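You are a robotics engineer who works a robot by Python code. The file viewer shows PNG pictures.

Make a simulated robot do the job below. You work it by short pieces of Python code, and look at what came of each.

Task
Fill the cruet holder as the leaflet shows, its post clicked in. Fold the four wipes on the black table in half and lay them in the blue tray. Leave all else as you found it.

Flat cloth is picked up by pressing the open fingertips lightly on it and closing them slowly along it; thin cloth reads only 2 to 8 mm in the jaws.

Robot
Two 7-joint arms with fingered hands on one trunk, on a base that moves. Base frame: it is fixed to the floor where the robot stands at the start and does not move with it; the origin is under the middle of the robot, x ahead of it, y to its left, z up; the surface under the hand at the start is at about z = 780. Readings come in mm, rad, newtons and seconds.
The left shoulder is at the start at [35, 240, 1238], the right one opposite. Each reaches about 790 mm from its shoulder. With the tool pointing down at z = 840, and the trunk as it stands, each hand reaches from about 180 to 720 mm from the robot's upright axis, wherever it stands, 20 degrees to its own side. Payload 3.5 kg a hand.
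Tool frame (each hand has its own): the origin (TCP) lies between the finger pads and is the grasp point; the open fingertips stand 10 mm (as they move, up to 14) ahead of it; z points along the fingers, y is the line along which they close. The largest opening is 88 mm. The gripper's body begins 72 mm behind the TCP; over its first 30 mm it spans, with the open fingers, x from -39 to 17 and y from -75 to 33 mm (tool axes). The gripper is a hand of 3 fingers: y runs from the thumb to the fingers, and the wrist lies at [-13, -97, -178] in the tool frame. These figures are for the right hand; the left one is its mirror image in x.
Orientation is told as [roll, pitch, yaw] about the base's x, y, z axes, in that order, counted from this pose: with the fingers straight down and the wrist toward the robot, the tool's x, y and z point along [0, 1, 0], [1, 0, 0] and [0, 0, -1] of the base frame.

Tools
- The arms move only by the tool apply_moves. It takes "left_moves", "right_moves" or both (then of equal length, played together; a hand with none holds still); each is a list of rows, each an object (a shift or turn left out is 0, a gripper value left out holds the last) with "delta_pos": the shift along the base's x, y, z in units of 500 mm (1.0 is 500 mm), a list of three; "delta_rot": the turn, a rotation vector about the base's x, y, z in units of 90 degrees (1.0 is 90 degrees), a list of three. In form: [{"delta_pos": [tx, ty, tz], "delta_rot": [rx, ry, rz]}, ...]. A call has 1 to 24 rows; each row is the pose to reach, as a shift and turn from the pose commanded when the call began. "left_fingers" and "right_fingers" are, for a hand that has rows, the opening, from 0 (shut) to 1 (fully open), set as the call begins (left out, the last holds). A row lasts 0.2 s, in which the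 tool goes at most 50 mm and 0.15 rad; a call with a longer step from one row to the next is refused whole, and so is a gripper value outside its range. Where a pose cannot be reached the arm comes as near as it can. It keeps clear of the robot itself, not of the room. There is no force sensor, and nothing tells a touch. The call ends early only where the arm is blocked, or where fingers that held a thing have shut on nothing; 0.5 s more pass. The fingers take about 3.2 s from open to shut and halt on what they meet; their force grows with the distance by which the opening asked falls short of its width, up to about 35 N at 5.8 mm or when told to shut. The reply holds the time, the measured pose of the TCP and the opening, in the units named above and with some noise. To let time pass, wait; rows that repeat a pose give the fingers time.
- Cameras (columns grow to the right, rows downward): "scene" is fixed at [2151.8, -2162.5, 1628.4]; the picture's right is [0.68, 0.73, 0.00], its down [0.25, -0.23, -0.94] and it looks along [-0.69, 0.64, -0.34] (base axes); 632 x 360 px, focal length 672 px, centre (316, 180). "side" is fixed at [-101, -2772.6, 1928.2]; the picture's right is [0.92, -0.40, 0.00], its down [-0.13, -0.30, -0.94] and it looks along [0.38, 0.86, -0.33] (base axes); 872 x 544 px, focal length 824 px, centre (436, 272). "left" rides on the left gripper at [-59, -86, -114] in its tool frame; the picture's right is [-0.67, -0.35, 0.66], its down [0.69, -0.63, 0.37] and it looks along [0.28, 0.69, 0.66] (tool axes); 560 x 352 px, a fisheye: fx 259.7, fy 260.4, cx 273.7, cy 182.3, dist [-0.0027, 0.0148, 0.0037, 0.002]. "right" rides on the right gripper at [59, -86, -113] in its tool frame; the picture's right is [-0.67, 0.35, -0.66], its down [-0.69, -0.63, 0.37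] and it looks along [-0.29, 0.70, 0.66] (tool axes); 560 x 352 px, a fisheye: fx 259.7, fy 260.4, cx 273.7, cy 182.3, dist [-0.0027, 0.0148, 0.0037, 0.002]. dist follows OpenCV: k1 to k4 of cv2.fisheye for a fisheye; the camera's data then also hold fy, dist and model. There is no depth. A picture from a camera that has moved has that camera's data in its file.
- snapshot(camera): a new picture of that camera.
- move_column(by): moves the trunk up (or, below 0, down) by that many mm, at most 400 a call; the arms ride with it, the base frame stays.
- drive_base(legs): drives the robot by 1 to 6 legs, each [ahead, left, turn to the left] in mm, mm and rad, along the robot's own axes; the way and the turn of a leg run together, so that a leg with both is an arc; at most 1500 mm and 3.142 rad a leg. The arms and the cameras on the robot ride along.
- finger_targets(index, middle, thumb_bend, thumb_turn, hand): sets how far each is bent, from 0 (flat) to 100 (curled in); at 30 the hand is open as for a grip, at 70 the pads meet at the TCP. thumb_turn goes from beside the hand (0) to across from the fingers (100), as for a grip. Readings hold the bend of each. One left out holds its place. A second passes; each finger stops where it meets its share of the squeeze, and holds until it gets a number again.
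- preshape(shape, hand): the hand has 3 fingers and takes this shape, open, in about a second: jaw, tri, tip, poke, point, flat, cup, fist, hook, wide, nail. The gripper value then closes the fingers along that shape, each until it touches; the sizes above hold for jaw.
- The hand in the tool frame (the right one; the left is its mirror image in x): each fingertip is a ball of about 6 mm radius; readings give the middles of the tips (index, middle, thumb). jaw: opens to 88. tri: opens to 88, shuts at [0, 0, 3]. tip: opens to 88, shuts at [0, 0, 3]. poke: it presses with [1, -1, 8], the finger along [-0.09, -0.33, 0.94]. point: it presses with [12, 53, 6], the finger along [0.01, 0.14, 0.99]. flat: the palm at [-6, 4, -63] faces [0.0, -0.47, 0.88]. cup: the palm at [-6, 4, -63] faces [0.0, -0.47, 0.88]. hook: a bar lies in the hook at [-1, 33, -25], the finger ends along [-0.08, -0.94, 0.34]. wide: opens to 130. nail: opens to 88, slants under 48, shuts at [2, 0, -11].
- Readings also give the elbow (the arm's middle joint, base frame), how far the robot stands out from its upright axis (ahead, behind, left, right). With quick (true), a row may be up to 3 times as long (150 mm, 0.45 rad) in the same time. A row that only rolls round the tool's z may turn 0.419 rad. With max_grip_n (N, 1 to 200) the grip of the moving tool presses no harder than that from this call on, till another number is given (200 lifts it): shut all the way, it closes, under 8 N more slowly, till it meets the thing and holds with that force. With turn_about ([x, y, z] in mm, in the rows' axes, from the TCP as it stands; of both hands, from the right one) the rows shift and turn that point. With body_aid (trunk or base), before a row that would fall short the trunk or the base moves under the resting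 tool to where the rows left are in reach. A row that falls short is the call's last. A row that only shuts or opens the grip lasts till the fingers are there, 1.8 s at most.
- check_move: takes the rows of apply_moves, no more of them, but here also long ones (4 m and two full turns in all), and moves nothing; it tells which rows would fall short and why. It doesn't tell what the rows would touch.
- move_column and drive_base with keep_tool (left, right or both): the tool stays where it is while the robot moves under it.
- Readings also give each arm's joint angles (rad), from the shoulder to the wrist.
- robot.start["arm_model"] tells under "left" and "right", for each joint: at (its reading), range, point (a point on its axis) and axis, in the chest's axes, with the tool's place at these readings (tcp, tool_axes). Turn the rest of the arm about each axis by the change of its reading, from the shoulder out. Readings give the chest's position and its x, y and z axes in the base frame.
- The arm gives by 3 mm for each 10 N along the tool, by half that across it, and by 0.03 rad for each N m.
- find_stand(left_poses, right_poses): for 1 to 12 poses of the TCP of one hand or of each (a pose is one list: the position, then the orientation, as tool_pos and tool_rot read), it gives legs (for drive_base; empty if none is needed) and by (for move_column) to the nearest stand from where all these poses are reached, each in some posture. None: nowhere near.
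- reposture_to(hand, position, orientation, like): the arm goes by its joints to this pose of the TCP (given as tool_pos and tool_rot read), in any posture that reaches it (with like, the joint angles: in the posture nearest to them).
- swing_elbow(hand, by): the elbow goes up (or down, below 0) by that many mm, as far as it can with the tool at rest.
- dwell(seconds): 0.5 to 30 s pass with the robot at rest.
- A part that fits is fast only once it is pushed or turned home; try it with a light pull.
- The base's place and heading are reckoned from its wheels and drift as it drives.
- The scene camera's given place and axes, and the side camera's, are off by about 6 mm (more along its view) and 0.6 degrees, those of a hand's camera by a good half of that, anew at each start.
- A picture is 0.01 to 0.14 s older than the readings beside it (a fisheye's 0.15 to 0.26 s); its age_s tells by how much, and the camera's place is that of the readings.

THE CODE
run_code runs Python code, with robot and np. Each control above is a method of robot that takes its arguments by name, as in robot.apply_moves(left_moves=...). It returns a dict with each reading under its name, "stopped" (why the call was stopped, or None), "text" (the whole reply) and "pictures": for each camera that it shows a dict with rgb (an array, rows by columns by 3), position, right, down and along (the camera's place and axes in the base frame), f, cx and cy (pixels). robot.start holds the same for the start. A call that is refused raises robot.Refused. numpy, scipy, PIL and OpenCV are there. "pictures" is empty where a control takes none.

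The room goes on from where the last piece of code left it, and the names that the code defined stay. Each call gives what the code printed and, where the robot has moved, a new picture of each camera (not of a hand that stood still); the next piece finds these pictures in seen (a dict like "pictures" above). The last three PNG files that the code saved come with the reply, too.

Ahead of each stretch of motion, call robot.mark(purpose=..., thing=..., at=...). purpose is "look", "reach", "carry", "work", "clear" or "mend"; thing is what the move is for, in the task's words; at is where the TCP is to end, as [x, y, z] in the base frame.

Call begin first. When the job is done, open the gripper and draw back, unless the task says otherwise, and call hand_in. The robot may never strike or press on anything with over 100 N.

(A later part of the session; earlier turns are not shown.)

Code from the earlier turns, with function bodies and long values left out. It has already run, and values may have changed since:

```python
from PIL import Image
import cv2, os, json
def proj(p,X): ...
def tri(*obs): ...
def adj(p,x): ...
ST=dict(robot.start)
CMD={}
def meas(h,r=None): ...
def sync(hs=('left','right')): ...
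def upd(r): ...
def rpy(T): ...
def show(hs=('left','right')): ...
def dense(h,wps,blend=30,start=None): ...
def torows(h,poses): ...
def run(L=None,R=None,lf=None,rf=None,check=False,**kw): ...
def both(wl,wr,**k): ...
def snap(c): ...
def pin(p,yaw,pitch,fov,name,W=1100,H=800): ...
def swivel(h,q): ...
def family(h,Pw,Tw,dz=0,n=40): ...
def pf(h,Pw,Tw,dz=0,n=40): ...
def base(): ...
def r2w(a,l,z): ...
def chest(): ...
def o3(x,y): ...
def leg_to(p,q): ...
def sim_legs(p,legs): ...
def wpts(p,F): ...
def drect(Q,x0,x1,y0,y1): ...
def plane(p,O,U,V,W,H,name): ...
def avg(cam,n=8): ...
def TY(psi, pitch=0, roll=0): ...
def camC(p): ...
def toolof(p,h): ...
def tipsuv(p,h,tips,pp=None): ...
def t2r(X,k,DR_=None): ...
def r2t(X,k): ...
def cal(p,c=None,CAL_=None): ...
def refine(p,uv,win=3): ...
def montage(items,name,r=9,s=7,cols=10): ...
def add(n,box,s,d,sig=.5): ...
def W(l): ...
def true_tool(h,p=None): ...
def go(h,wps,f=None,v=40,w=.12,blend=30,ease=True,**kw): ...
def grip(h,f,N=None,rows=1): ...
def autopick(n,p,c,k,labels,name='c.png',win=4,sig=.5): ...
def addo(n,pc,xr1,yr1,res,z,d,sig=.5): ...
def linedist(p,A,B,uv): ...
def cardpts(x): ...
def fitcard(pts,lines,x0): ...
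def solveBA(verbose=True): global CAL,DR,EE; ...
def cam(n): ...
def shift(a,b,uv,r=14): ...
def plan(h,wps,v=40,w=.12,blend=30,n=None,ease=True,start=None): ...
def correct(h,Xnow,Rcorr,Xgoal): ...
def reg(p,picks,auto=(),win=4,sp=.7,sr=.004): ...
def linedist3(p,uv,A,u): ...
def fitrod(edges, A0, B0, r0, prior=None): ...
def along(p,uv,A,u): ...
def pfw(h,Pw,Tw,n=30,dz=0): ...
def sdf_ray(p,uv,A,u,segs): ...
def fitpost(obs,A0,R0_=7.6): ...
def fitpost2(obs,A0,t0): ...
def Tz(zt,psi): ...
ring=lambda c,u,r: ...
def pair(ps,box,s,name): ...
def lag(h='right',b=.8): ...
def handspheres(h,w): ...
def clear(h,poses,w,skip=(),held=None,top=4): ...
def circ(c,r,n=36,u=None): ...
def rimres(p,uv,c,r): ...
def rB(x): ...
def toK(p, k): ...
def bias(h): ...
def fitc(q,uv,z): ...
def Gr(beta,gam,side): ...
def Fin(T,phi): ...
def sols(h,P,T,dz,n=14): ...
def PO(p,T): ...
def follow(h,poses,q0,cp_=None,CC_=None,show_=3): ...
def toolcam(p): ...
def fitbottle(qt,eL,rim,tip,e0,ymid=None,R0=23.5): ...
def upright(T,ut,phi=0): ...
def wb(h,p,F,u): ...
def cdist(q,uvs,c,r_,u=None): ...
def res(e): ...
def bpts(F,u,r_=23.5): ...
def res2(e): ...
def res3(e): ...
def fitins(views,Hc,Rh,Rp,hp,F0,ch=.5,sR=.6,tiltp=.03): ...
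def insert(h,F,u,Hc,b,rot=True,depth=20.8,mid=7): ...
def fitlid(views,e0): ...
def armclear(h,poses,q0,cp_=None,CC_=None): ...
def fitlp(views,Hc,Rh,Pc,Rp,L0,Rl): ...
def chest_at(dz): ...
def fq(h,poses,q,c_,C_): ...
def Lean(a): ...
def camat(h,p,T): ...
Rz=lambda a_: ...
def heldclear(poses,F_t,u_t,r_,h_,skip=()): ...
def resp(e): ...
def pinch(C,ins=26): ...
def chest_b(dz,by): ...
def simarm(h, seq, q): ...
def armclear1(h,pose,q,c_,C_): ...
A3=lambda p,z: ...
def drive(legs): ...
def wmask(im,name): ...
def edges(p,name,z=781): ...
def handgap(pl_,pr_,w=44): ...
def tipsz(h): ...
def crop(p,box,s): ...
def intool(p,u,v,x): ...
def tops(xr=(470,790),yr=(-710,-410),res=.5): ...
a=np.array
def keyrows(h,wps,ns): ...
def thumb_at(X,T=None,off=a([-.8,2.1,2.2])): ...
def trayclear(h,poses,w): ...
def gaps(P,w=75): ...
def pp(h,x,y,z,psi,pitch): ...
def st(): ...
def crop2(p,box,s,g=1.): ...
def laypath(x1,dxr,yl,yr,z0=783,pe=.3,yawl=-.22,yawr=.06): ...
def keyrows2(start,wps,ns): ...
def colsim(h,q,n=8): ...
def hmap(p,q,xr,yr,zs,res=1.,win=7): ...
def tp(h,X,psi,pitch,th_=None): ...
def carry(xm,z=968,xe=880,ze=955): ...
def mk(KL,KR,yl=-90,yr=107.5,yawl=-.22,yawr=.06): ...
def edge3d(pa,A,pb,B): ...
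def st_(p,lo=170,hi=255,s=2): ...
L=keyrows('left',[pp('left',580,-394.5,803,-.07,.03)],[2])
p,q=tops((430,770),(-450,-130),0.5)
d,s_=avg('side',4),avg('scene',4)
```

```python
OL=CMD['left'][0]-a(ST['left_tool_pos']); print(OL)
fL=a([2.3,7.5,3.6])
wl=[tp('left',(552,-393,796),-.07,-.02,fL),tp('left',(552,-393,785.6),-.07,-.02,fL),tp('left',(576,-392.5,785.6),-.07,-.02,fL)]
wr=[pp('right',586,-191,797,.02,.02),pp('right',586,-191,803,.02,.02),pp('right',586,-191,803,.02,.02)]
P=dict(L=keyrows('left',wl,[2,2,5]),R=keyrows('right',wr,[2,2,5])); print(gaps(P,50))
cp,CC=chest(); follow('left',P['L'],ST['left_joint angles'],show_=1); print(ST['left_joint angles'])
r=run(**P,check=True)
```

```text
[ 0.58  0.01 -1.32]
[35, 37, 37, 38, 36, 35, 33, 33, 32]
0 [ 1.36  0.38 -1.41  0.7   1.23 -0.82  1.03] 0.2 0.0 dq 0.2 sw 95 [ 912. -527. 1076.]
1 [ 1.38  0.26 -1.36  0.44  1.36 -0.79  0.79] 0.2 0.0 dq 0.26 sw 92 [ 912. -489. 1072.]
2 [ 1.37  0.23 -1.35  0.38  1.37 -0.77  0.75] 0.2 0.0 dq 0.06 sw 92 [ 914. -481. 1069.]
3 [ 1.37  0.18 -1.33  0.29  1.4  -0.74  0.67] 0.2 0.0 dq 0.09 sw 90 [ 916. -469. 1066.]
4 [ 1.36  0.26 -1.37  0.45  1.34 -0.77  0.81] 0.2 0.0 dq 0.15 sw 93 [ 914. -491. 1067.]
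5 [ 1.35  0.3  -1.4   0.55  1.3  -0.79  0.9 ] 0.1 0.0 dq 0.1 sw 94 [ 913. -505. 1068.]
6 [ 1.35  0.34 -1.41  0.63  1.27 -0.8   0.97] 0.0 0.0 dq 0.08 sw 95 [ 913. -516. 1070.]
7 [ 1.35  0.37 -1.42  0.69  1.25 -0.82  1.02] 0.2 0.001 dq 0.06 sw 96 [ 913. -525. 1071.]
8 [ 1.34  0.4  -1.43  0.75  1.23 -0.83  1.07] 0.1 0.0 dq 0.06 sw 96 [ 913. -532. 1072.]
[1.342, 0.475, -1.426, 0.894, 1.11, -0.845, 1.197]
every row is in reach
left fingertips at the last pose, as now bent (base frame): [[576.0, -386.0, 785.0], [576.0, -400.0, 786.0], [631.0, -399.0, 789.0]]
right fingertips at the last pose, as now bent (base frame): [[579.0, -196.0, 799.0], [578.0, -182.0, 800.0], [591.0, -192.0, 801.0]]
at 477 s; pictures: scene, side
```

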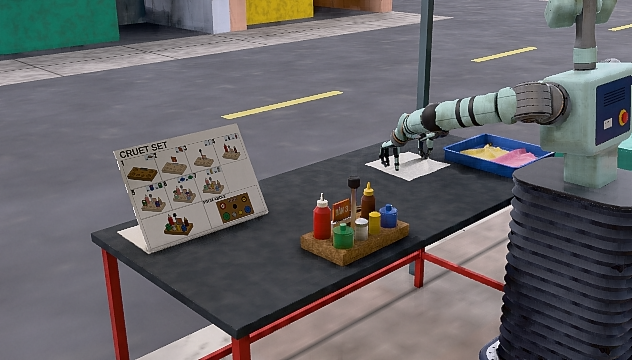

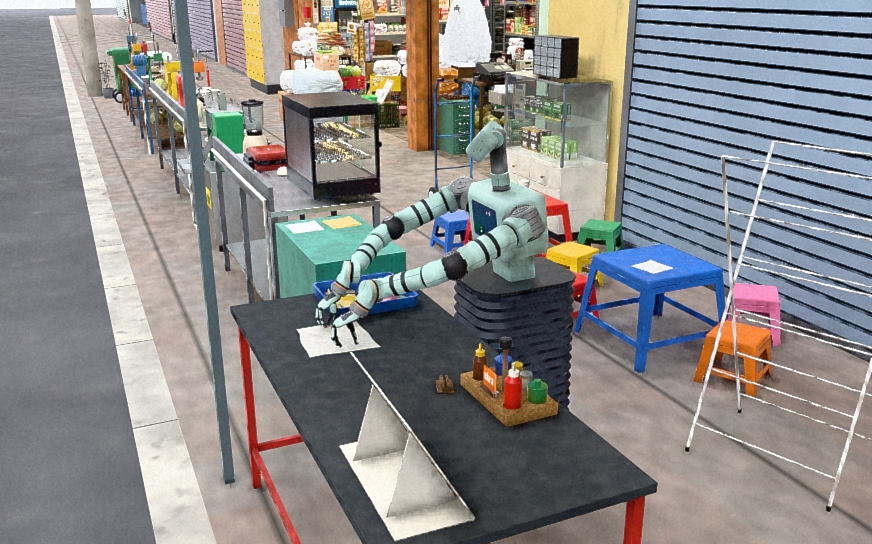

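```python
upd(robot.finger_targets(index=72,middle=72,hand='right'))
wl=[tp('left',(554,-393,796),-.07,.01,fL),tp('left',(554,-393,785.7),-.07,.01,fL)]
wr=[pp('right',586,-191,797,.02,.02),pp('right',586,-191,803,.02,.02)]
P=dict(L=keyrows('left',wl,[2,2]),R=keyrows('right',wr,[2,2]))
robot.mark(purpose='mend',thing='white wipe',at=[float(v) for v in P['L'][-1][0]])
run(**P); st()
L=keyrows('left',[tp('left',(578,-392.5,785.7),-.07,0,fL)],[5]); run(L=L); st()
p,q=tops((430,770),(-450,-130),0.5)
d,s_=avg('side',4),avg('scene',4)
Image.fromarray(np.concatenate([crop2(d,(290,300,400,370),8,1.5),crop2(s_,(355,130,465,200),8,1.5)],0)).save('ds.png')
```

```text
left [559.4, -391.2, 790.2] pitch 0.018 w 41.6 lag 1.0 tips z [786.9 787.1 788. ] [[-4.6, 7.2, 3.4], [9.8, 6.9, 3.2], [5.7, -49.9, 1.3]]
right [586.3, -191.0, 803.6] pitch 0.021 w 0.0 lag 0.6 tips z [801.  802.  801.4] [[4.6, 7.3, 2.8], [-8.6, 3.7, 1.7], [1.5, -5.0, 2.1]]
left [583.1, -390.6, 791.5] pitch 0.01 w 47.8 lag 2.2 tips z [785.9 788.3 789.7] [[-6.3, 13.4, 5.7], [9.8, 6.9, 3.2], [5.7, -49.9, 1.3]]
right [586.2, -191.0, 803.3] pitch 0.019 w 0.0 lag 0.3 tips z [800.6 802.4 801.1] [[4.6, 7.3, 2.8], [-8.9, 3.2, 0.9], [1.5, -5.0, 2.1]]
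at 481 s; pictures: scene, right, left, side, h.png, ds.png
```

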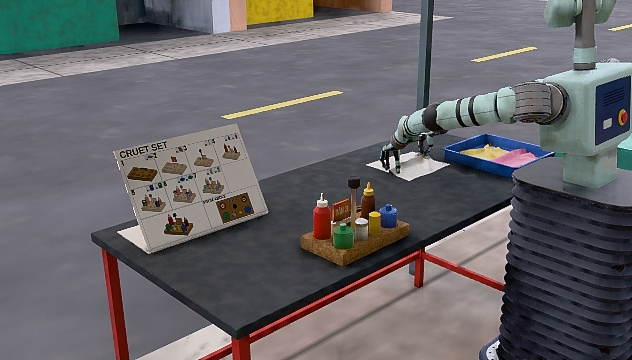

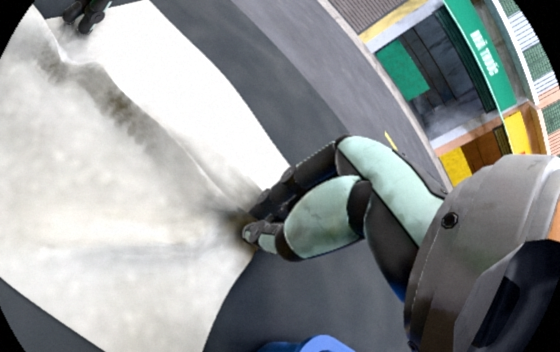

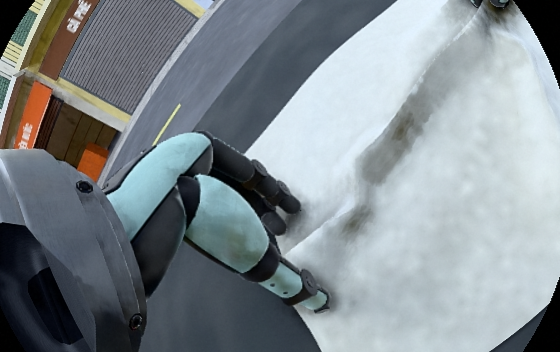

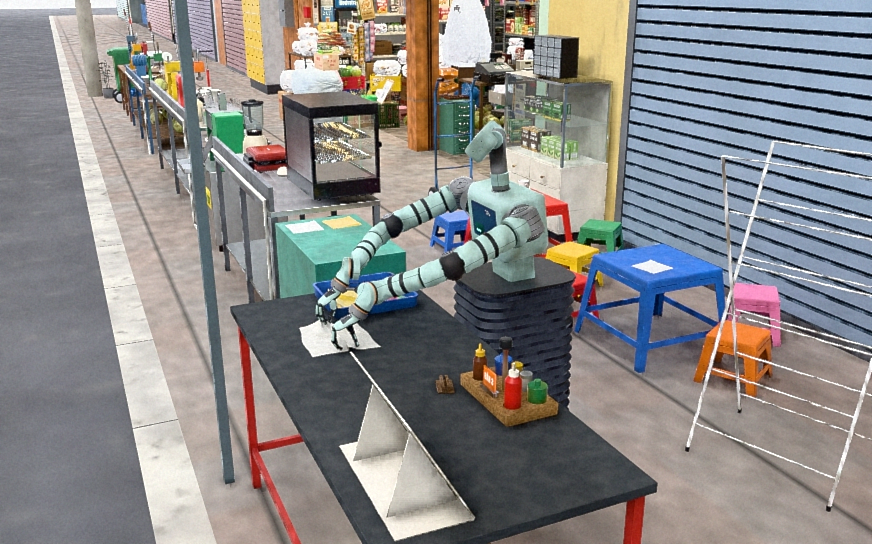

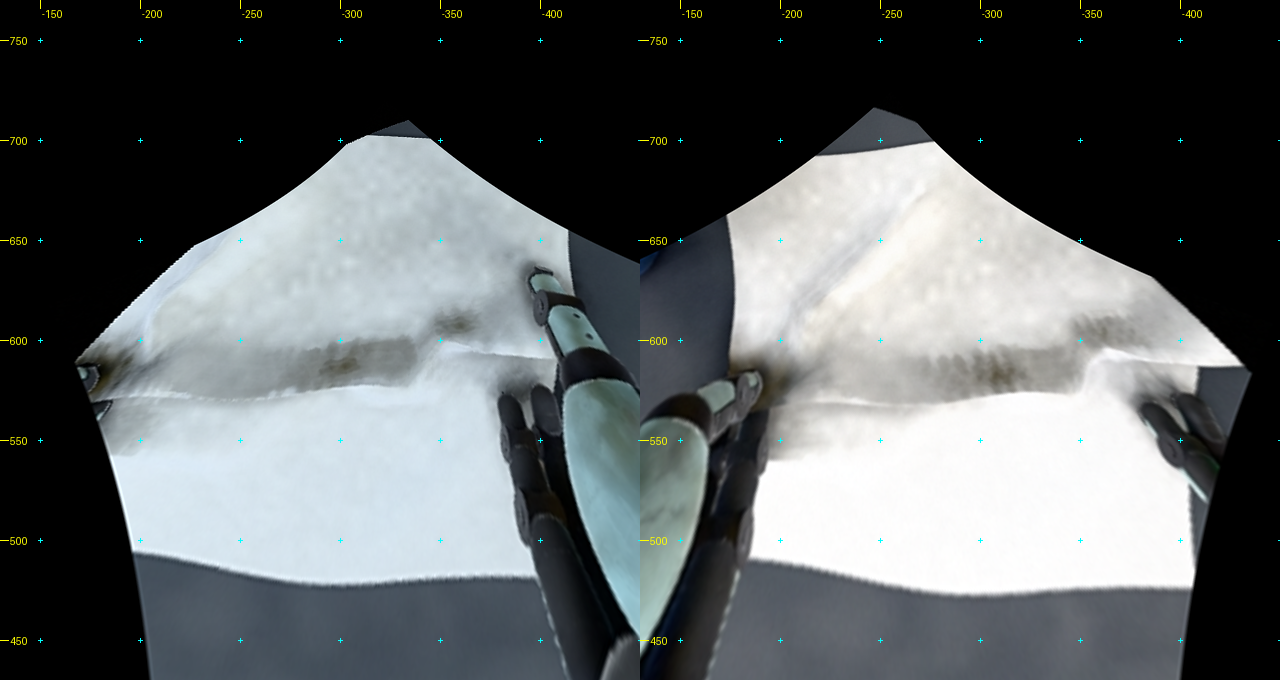

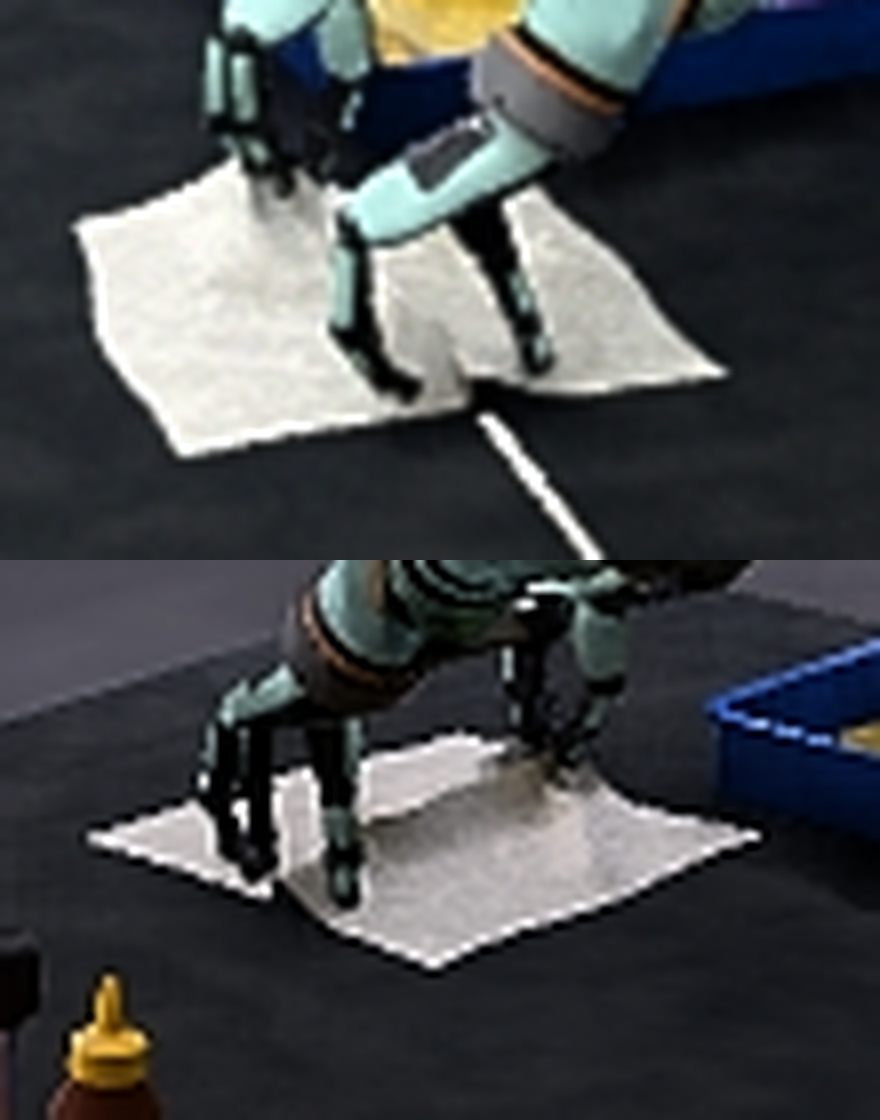

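```python
upd(robot.finger_targets(thumb_bend=45,hand='left')); st(); print(tipsz('left').round(1))
L=keyrows('left',[tp('left',(577,-392.5,785.0),-.07,.03,fL)],[2]); run(L=L); st(); print(tipsz('left').round(1))
p,q=tops((430,770),(-450,-130),0.5)
```

```text
left [583.2, -390.6, 791.5] pitch 0.01 w 32.4 lag 2.2 tips z [786.  788.3 789.6] [[-6.3, 13.4, 5.7], [9.8, 6.9, 3.2], [3.1, -33.4, 1.6]]
right [586.1, -191.0, 803.3] pitch 0.019 w 0.0 lag 0.3 tips z [800.6 802.4 801.1] [[4.6, 7.3, 2.8], [-8.9, 3.2, 0.9], [1.5, -5.0, 2.1]]
[[ 570.  -383.8  786. ]
 [ 575.9 -400.1  788.3]
 [ 616.4 -394.9  789.6]]
left [582.5, -390.4, 790.9] pitch 0.04 w 31.3 lag 2.5 tips z [786.  787.9 788. ] [[-6.3, 13.1, 5.5], [9.8, 6.9, 3.2], [3.1, -33.4, 1.6]]
right [586.3, -191.1, 803.4] pitch 0.019 w 0.0 lag 0.4 tips z [800.7 802.5 801.2] [[4.6, 7.3, 2.8], [-8.9, 3.2, 0.9], [1.5, -5.0, 2.1]]
[[ 569.4 -383.6  786. ]
 [ 575.2 -399.9  787.9]
 [ 615.7 -394.6  788. ]]
at 482 s; pictures: scene, left, side, h.png
```

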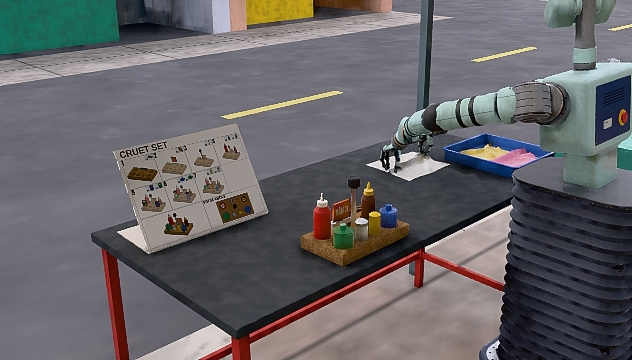

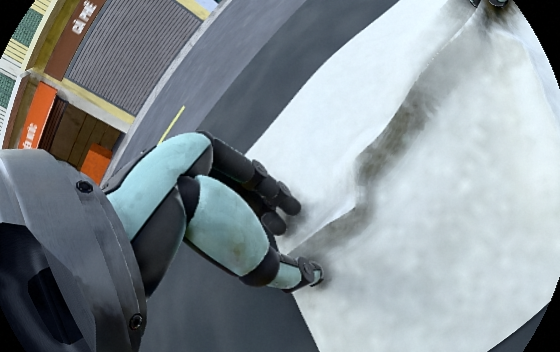

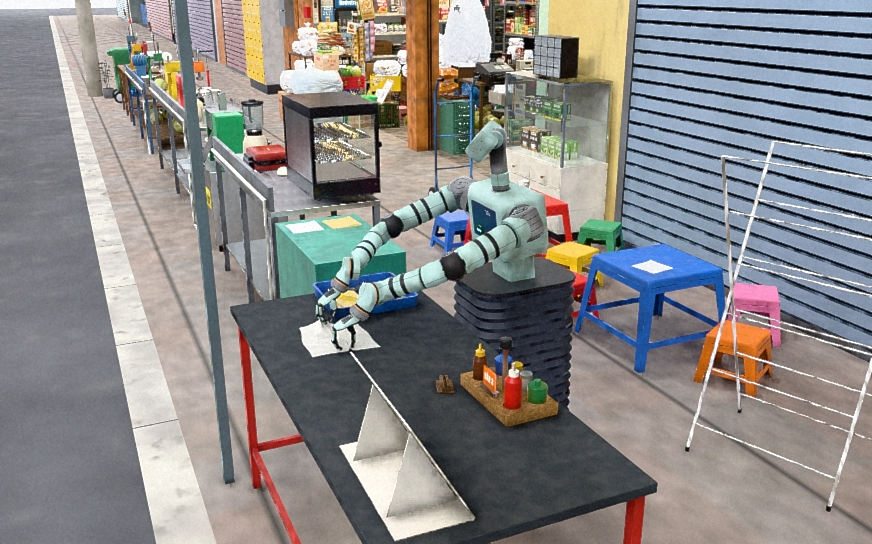

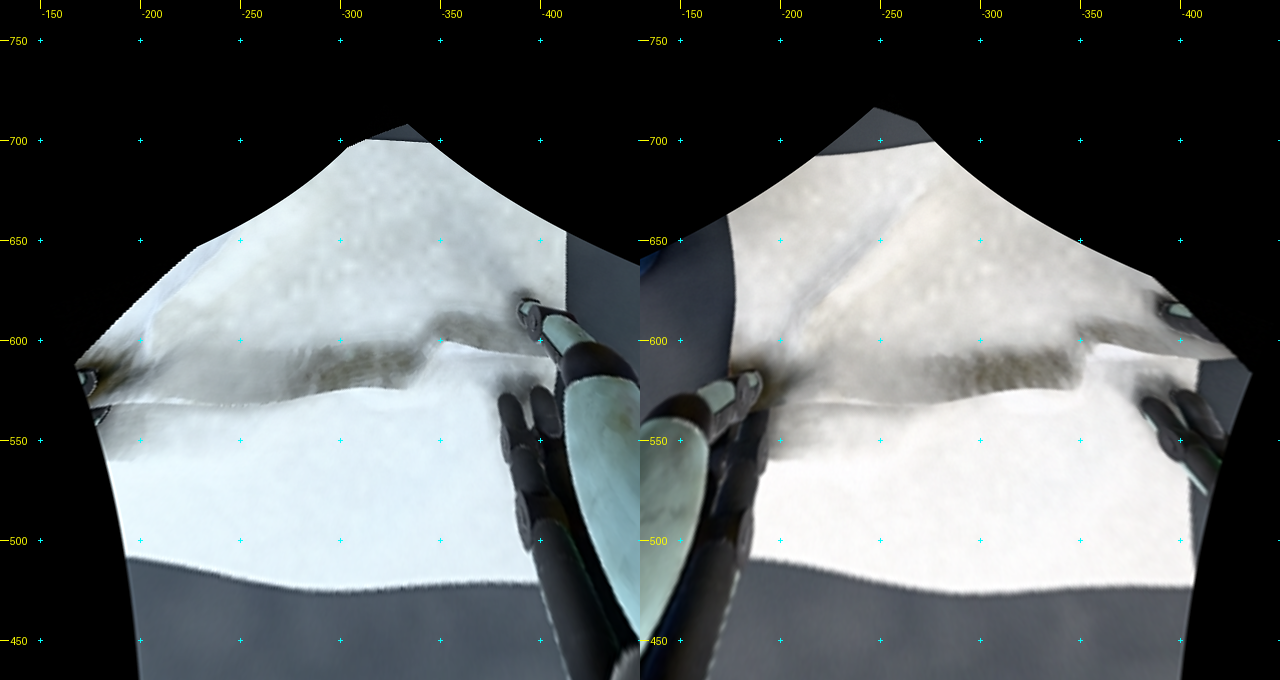

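```python
robot.mark(purpose='work',thing='white wipe',at=[582.,-390.,790.])
upd(robot.finger_targets(thumb_bend=73,hand='left')); st()
upd(robot.finger_targets(thumb_bend=75,index=73,middle=71,hand='left')); st(); print(ST['left_bend'],ST['right_bend'])
p,q=avg('left',4),avg('right',4)
Image.fromarray(np.concatenate([crop2(p,(170,110,400,340),3,1.1),crop2(q,(150,110,380,340),3,1.1)],1)).save('raw.png')
```

```text
left [584.3, -390.3, 790.1] pitch 0.033 w 0.0 lag 1.7 tips z [786.2 787.1 788.1] [[-4.5, 7.2, 4.2], [9.8, 6.9, 3.2], [0.3, -6.0, 1.8]]
right [586.4, -191.1, 803.5] pitch 0.019 w 0.0 lag 0.5 tips z [800.8 802.6 801.3] [[4.6, 7.3, 2.8], [-8.9, 3.2, 0.9], [1.5, -5.0, 2.1]]
left [584.3, -390.4, 789.4] pitch 0.033 w 0.0 lag 1.0 tips z [787.5 787.6 788.5] [[-5.0, 6.2, 2.1], [9.4, 6.0, 2.0], [-1.2, -5.8, 0.7]]
right [586.3, -191.1, 803.6] pitch 0.019 w 0.0 lag 0.6 tips z [800.9 802.7 801.4] [[4.6, 7.3, 2.8], [-8.9, 3.2, 0.9], [1.5, -5.0, 2.1]]
[70.0, 71.0, 68.0, 100.0] [69.0, 72.0, 71.0, 100.0]
at 484 s; pictures: scene, left, side, raw.png
```

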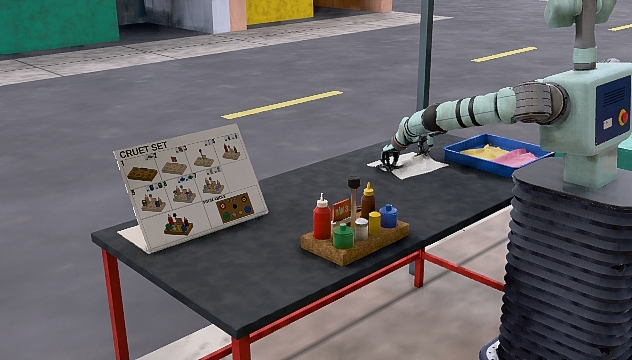

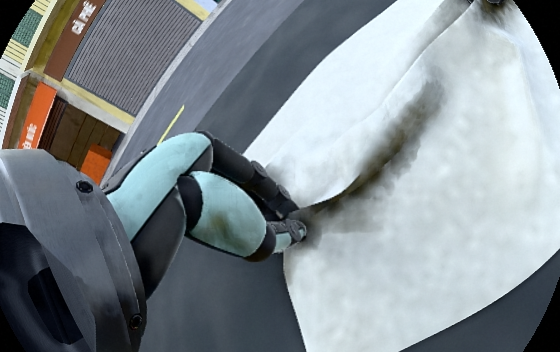

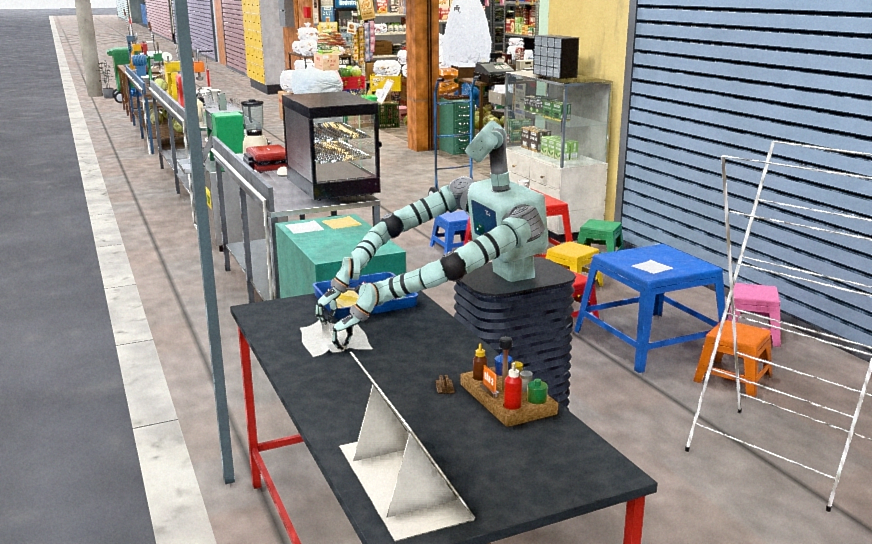

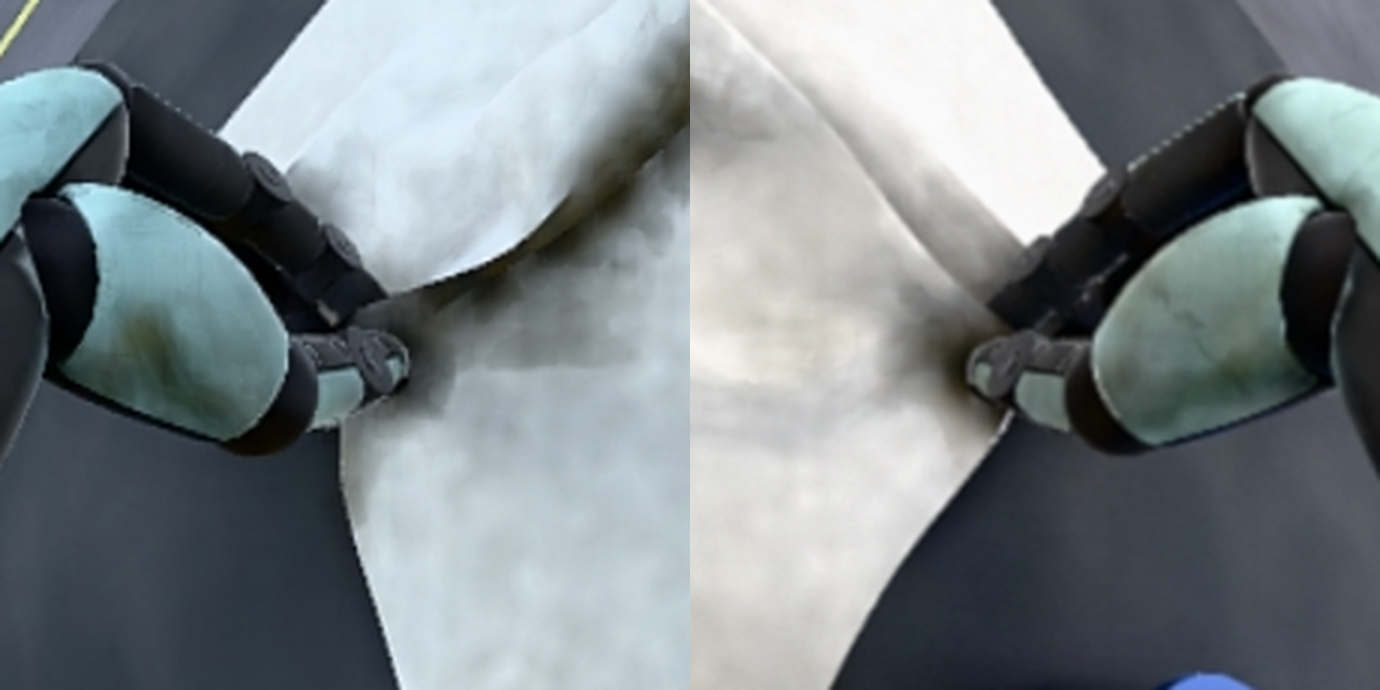

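```python
wl=[pp('left',584.5,-391,803,-.07,.03),pp('left',586,-393,840,-.07,.035)]; wr=[pp('right',586,-191,808,.02,.02),pp('right',586,-190,840,.02,.03)]
P=dict(L=keyrows('left',wl,[2,3]),R=keyrows('right',wr,[2,3]))
robot.mark(purpose='work',thing='white wipe',at=[float(v) for v in P['R'][-1][0]])
run(**P); st()
```

```text
left [586.1, -393.8, 840.2] pitch 0.035 w 0.0 lag 0.2 tips z [838.3 839.1 838.8] [[-5.0, 6.2, 2.1], [8.5, 3.3, 1.2], [-1.0, -5.0, 1.2]]
right [586.6, -189.5, 840.7] pitch 0.028 w 0.0 lag 0.7 tips z [838.1 839.9 838.5] [[4.6, 7.3, 2.8], [-8.9, 3.2, 0.9], [1.5, -5.0, 2.1]]
at 486 s; pictures: scene, right, left, side
```

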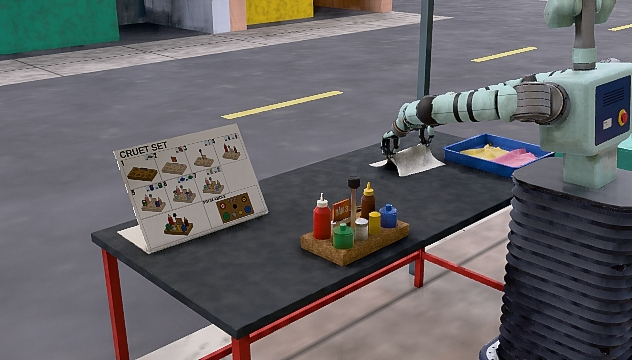

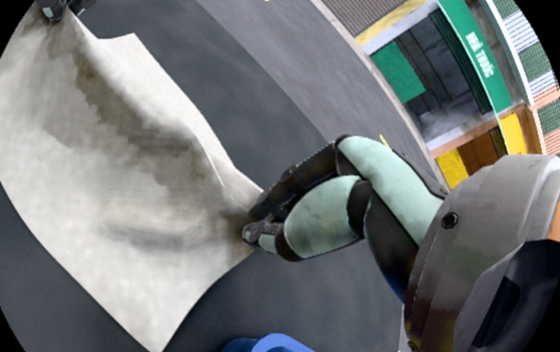

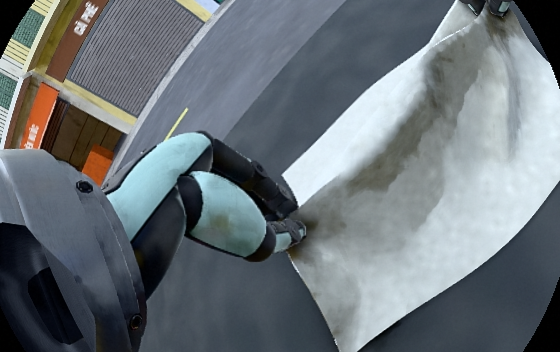

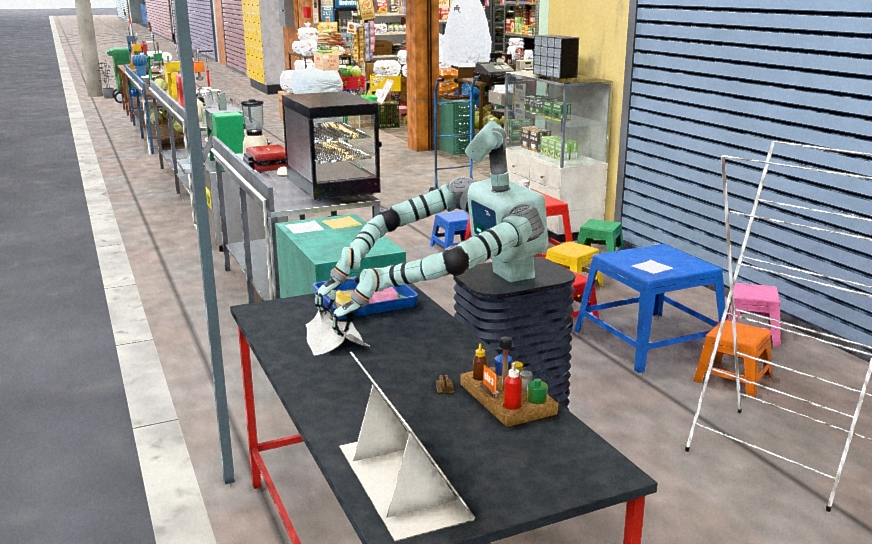

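```python
wl=[pp('left',590,-395,910,-.08,.06),pp('left',630,-370,965,-.10,.08)]; wr=[pp('right',589,-188,910,.02,.05),pp('right',627,-163,965,.02,.08)]
P=dict(L=keyrows('left',wl,[4,3]),R=keyrows('right',wr,[4,3])); print(gaps(P,20))
robot.mark(purpose='carry',thing='white wipe',at=[float(v) for v in P['R'][-1][0]])
run(**P); st()
p,q,d,s_=avg('left',2),avg('right',2),avg('side',3),avg('scene',3)
Image.fromarray(np.concatenate([crop2(p,(0,0,560,352),2),crop2(q,(0,0,560,352),2)],0)).save('raw.png')
Image.fromarray(np.concatenate([crop2(d,(290,240,400,350),6),crop2(s_,(370,80,480,190),6)],1)).save('ds.png')
```

```text
[36, 37, 39, 40, 41, 42, 42]
left [629.4, -370.4, 963.6] pitch 0.08 w 0.0 lag -1.4 tips z [962.  962.7 962. ] [[-5.0, 6.2, 2.1], [8.5, 3.3, 1.2], [-1.0, -5.0, 1.2]]
right [627.3, -162.9, 965.0] pitch 0.077 w 0.0 lag 0.0 tips z [962.8 964.3 962.5] [[4.6, 7.3, 2.8], [-8.9, 3.2, 0.9], [1.5, -5.0, 2.1]]
at 488 s; pictures: scene, right, left, side, raw.png, ds.png
```

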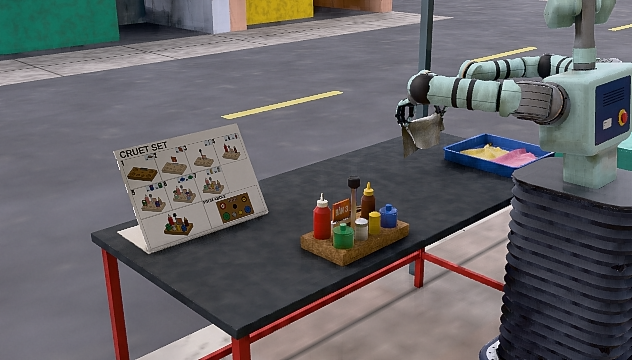

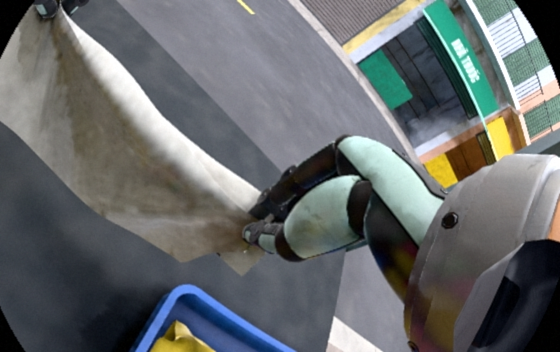

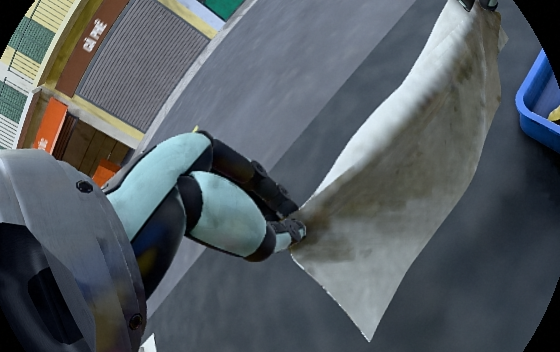

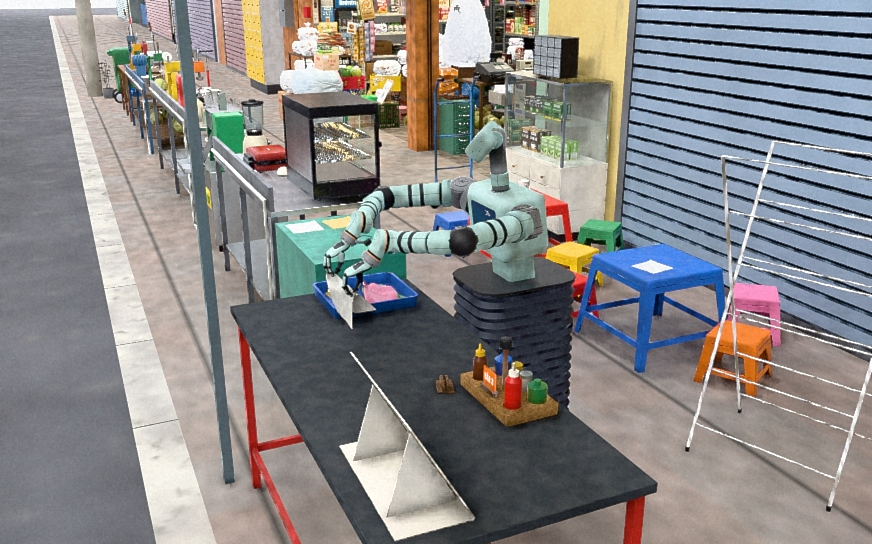

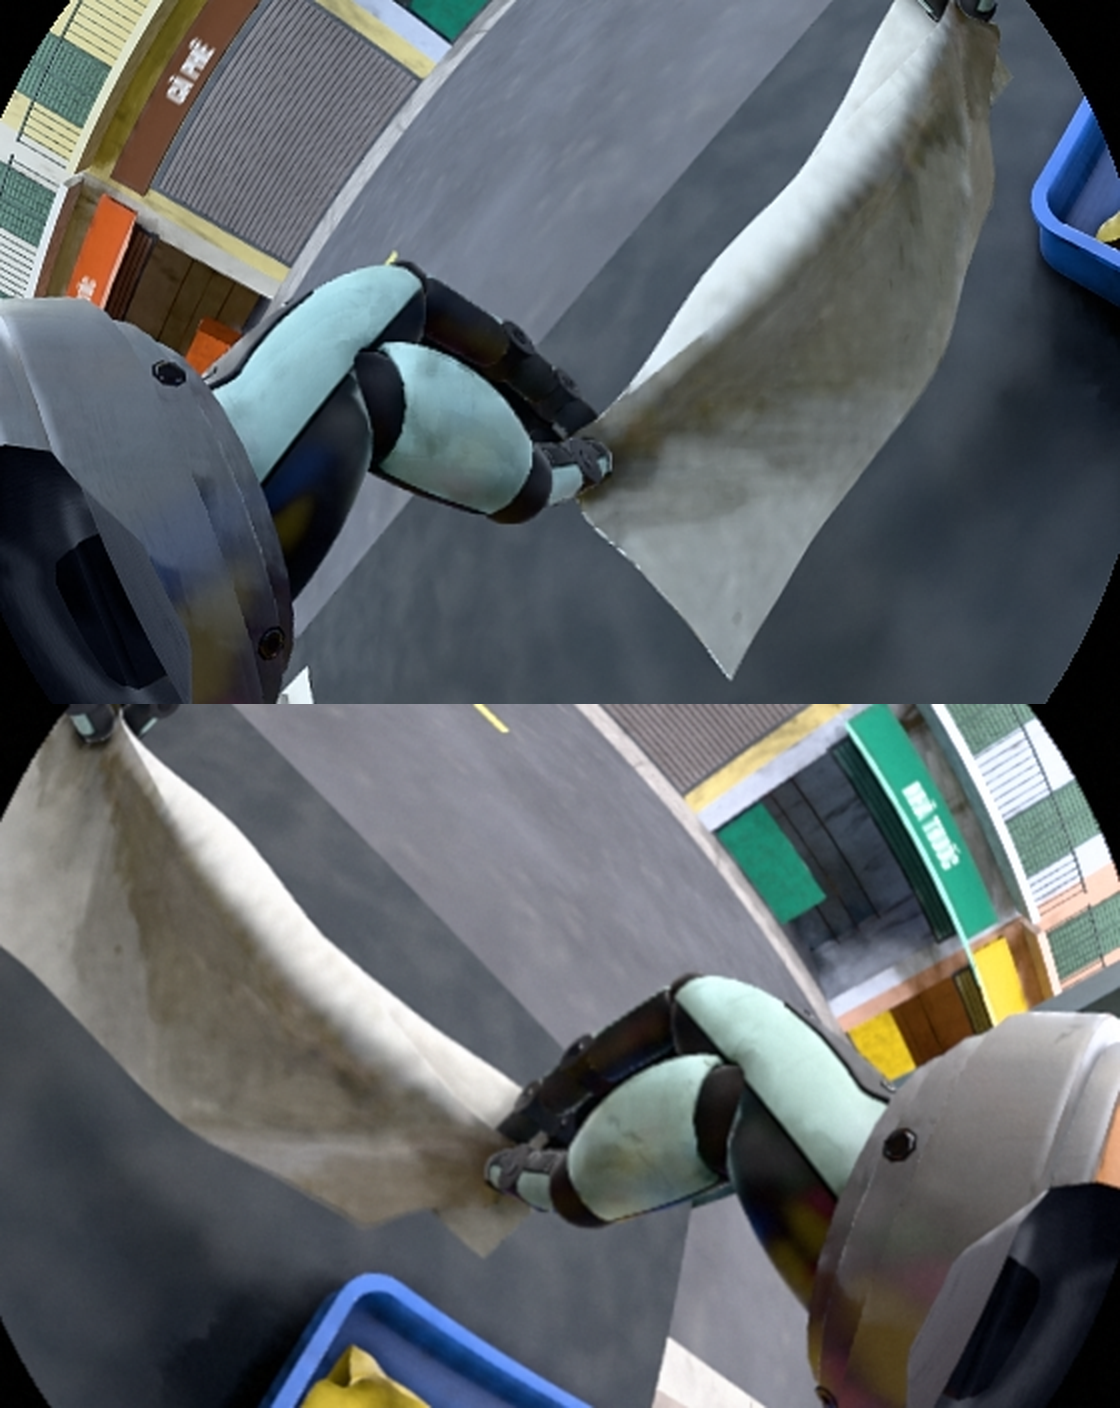

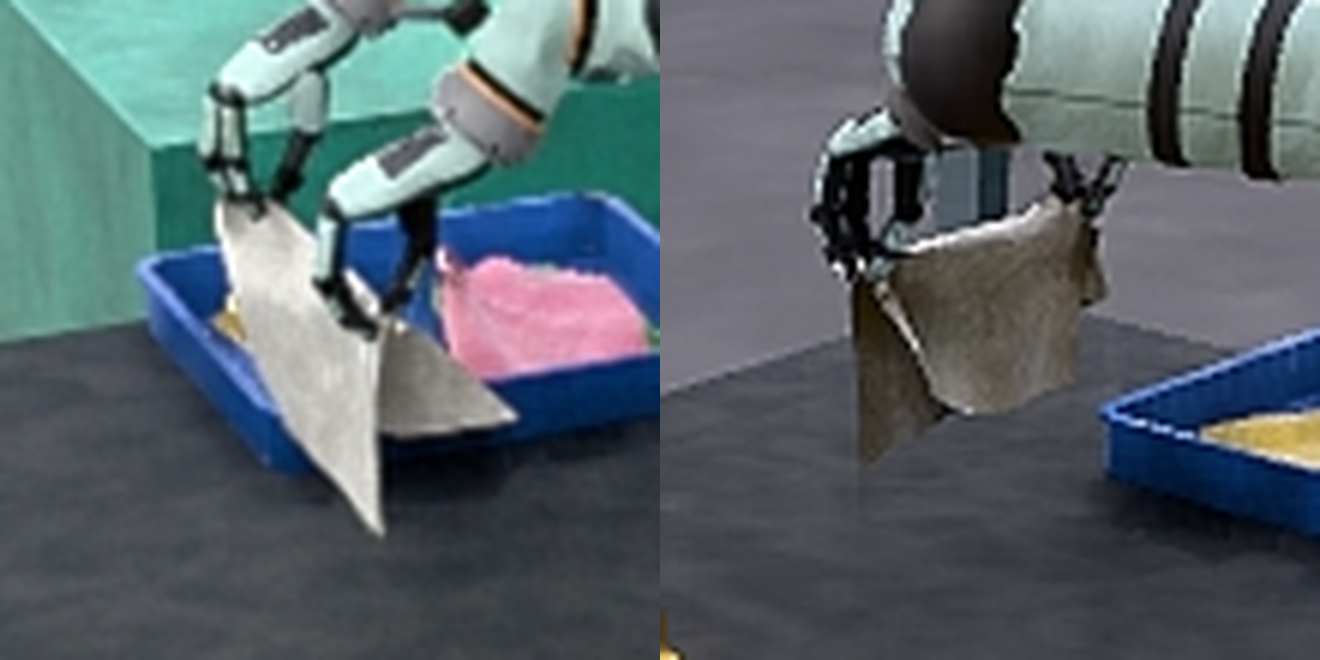

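```python
p,q,d,s_=avg('left',3),avg('right',3),avg('side',4),avg('scene',4)
Image.fromarray(np.concatenate([crop2(p,(0,0,560,352),2,.7),crop2(q,(0,0,560,352),2,.7)],0)).save('raw.png')
Image.fromarray(np.concatenate([crop2(d,(310,260,390,340),8),crop2(s_,(385,90,465,170),8,.7)],1)).save('ds.png')
```

```text
at 489 s; pictures: raw.png, ds.png
```

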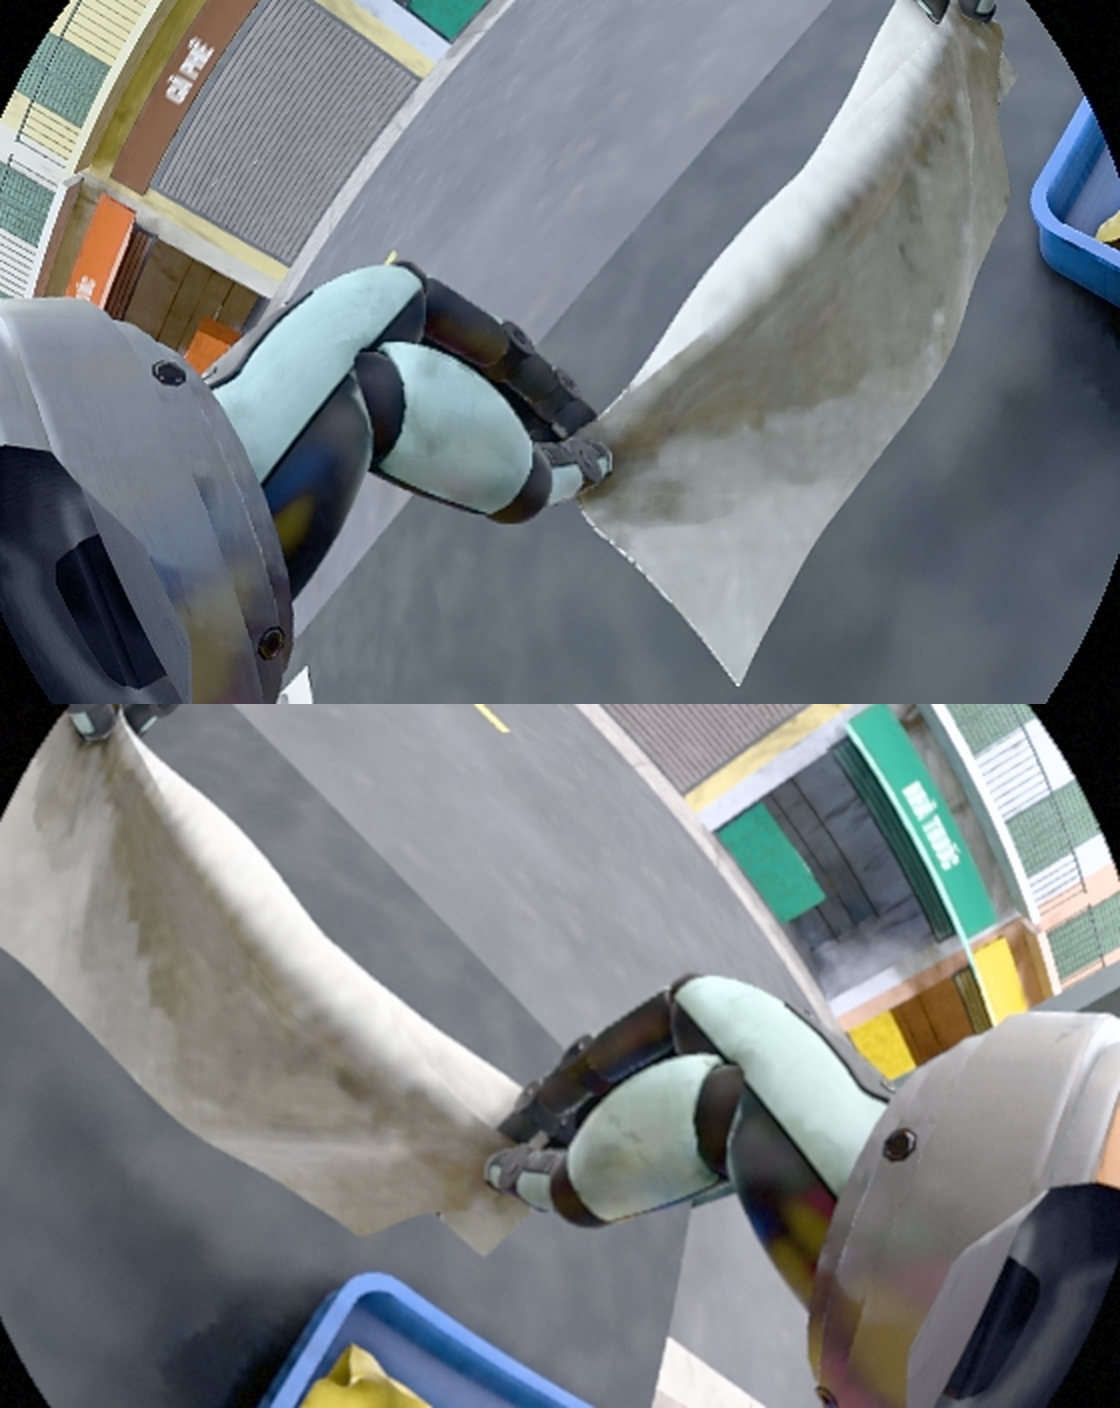

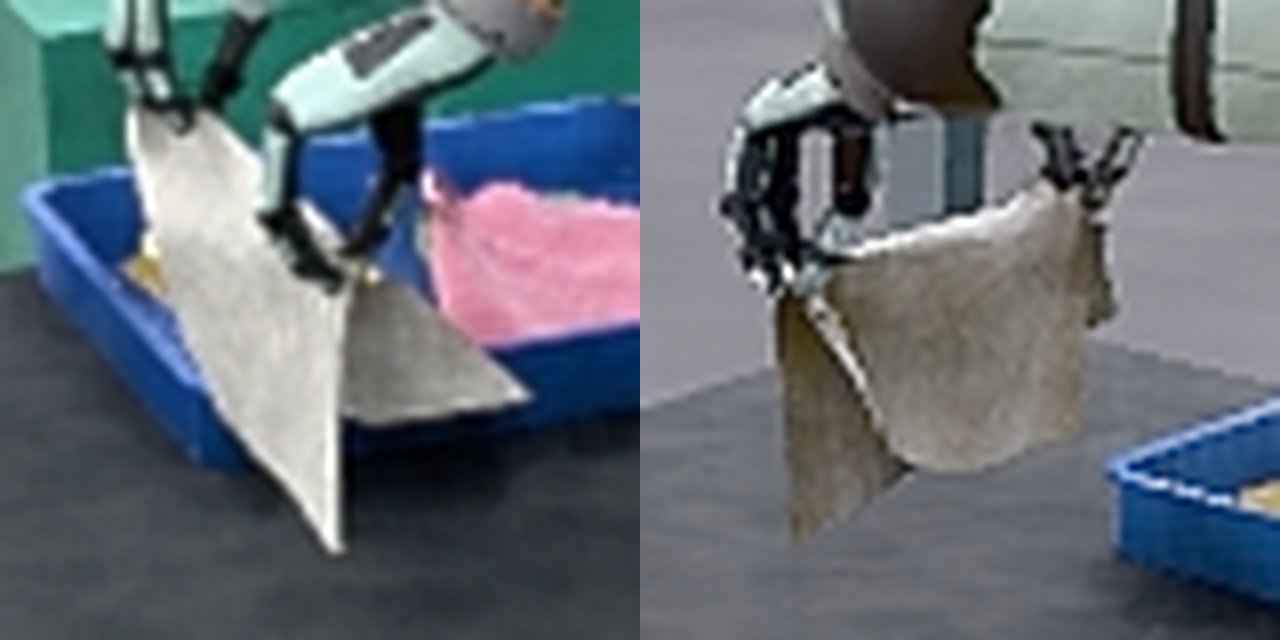

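```python
pc,qc,sc,dc=cal(p),cal(q),cal(s_),cal(d)
print('farR',tri((pc,508,39),(qc,243,275))); print('nearR',tri((pc,504,104),(qc,180,266)))
print('nearL',tri((pc,369.5,342.5),(dc,376.5,310))); print('farL',tri((dc,352.5,329),(sc,404.4,157.9)))
for h in('left','right'):
    T=tipsz(h); print(h,T.round(1).tolist(),((proj(dc,T)-[310,260])*8).round(),((proj(sc,T)-[385,90])*8+[640,0]).round())
print('farR side/scene',tri((sc,385+(1113-640)/8,90+315/8),(qc,243,275)), 'nearR',tri((sc,385+(1078-640)/8,90+432/8),(qc,180,266)))
```

```text
farR (array([ 617.05, -119.3 ,  890.43]), [0.9972073011406674, 0.9972073011409824])
nearR (array([ 628.58, -159.62,  842.61]), [0.6470644204095501, 0.6470644204096833])
nearL (array([ 717.33, -390.71,  907.48]), [14.096200273446977, 14.09620027344711])
farL (array([ 661.02, -347.08,  832.64]), [0.08002159938778736, 0.08002159938814472])
left [[623.4, -365.0, 962.0], [625.4, -378.6, 962.7], [634.3, -369.7, 962.0]] [[254. 290.]
 [269. 299.]
 [283. 290.]] [[717. 261.]
 [700. 266.]
 [728. 268.]]
right [[620.0, -167.9, 962.8], [623.6, -154.2, 964.3], [632.2, -164.2, 962.5]] [[107. 139.]
 [106. 124.]
 [132. 133.]] [[ 985.  180.]
 [1009.  173.]
 [1010.  184.]]
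farR side/scene (array([ 636.05, -113.15,  893.88]), [18.92535856184757, 18.925358561847794]) nearR (array([ 647.1 , -151.25,  845.74]), [19.46770818650956, 19.467708186509856])
at 489 s; pictures: none, as the robot has not moved
```

```python
from scipy.optimize import least_squares
PLp=tipsz('left')[[0,2]].mean(0); PRp=tipsz('right')[[0,2]].mean(0)
obs=[(dc,PLp,(310+338/8,260+283/8)),(dc,PRp,(310+190/8,260+120/8)),(sc,PLp,(385+(792-640)/8,90+283/8)),(sc,PRp,(385+(1080-640)/8,90+190/8))]
f=lambda o:np.concatenate([proj(c,X+o)-uv for c,X,uv in obs]); sol=least_squares(f,[0,0,0]); O3=sol.x; print(O3,sol.fun.round(1))
def sh(c): c=dict(c); c['position']=a(c['position'])-O3; return c
ds,ss=sh(dc),sh(sc)
for n,o,P0 in [('farR',[(pc,508,39),(qc,243,275),(ss,385+(1113-640)/8,90+315/8)],PRp),('nearR',[(pc,504,104),(qc,180,266),(ss,385+(1078-640)/8,90+432/8)],PRp),('nearL',[(pc,369.5,342.5),(ds,376.5,310)],PLp),('farL',[(ds,352.5,329),(ss,404.4,157.9)],PLp)]:
    X,e=tri(*o); print(n,X.round(1),np.round(e,1),(X-P0).round(),np.linalg.norm(X-P0).round())
Image.fromarray(np.concatenate([crop2(q,(190,150,330,300),5,.6),crop2(p,(420,0,560,150),5,.6)],1)).save('raw.png')
```

```text
[34.32 12.09 -3.18] [ 0.3 -1.  -0.3  0.4  0.8 -0.2 -1.1  0.9]
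farR [ 619.8 -121.5  894.2] [1.6 1.4 1.7] [ -6.  45. -68.] 82.0
nearR [ 631.3 -160.6  846.6] [1.7 1.5 2.4] [   5.    5. -116.] 116.0
nearL [ 703.1 -388.2  902.1] [0. 0.] [ 74. -21. -60.] 98.0
farL [ 626.7 -359.2  835.8] [0.1 0.1] [  -2.    8. -126.] 126.0
at 489 s; pictures: raw.png
```

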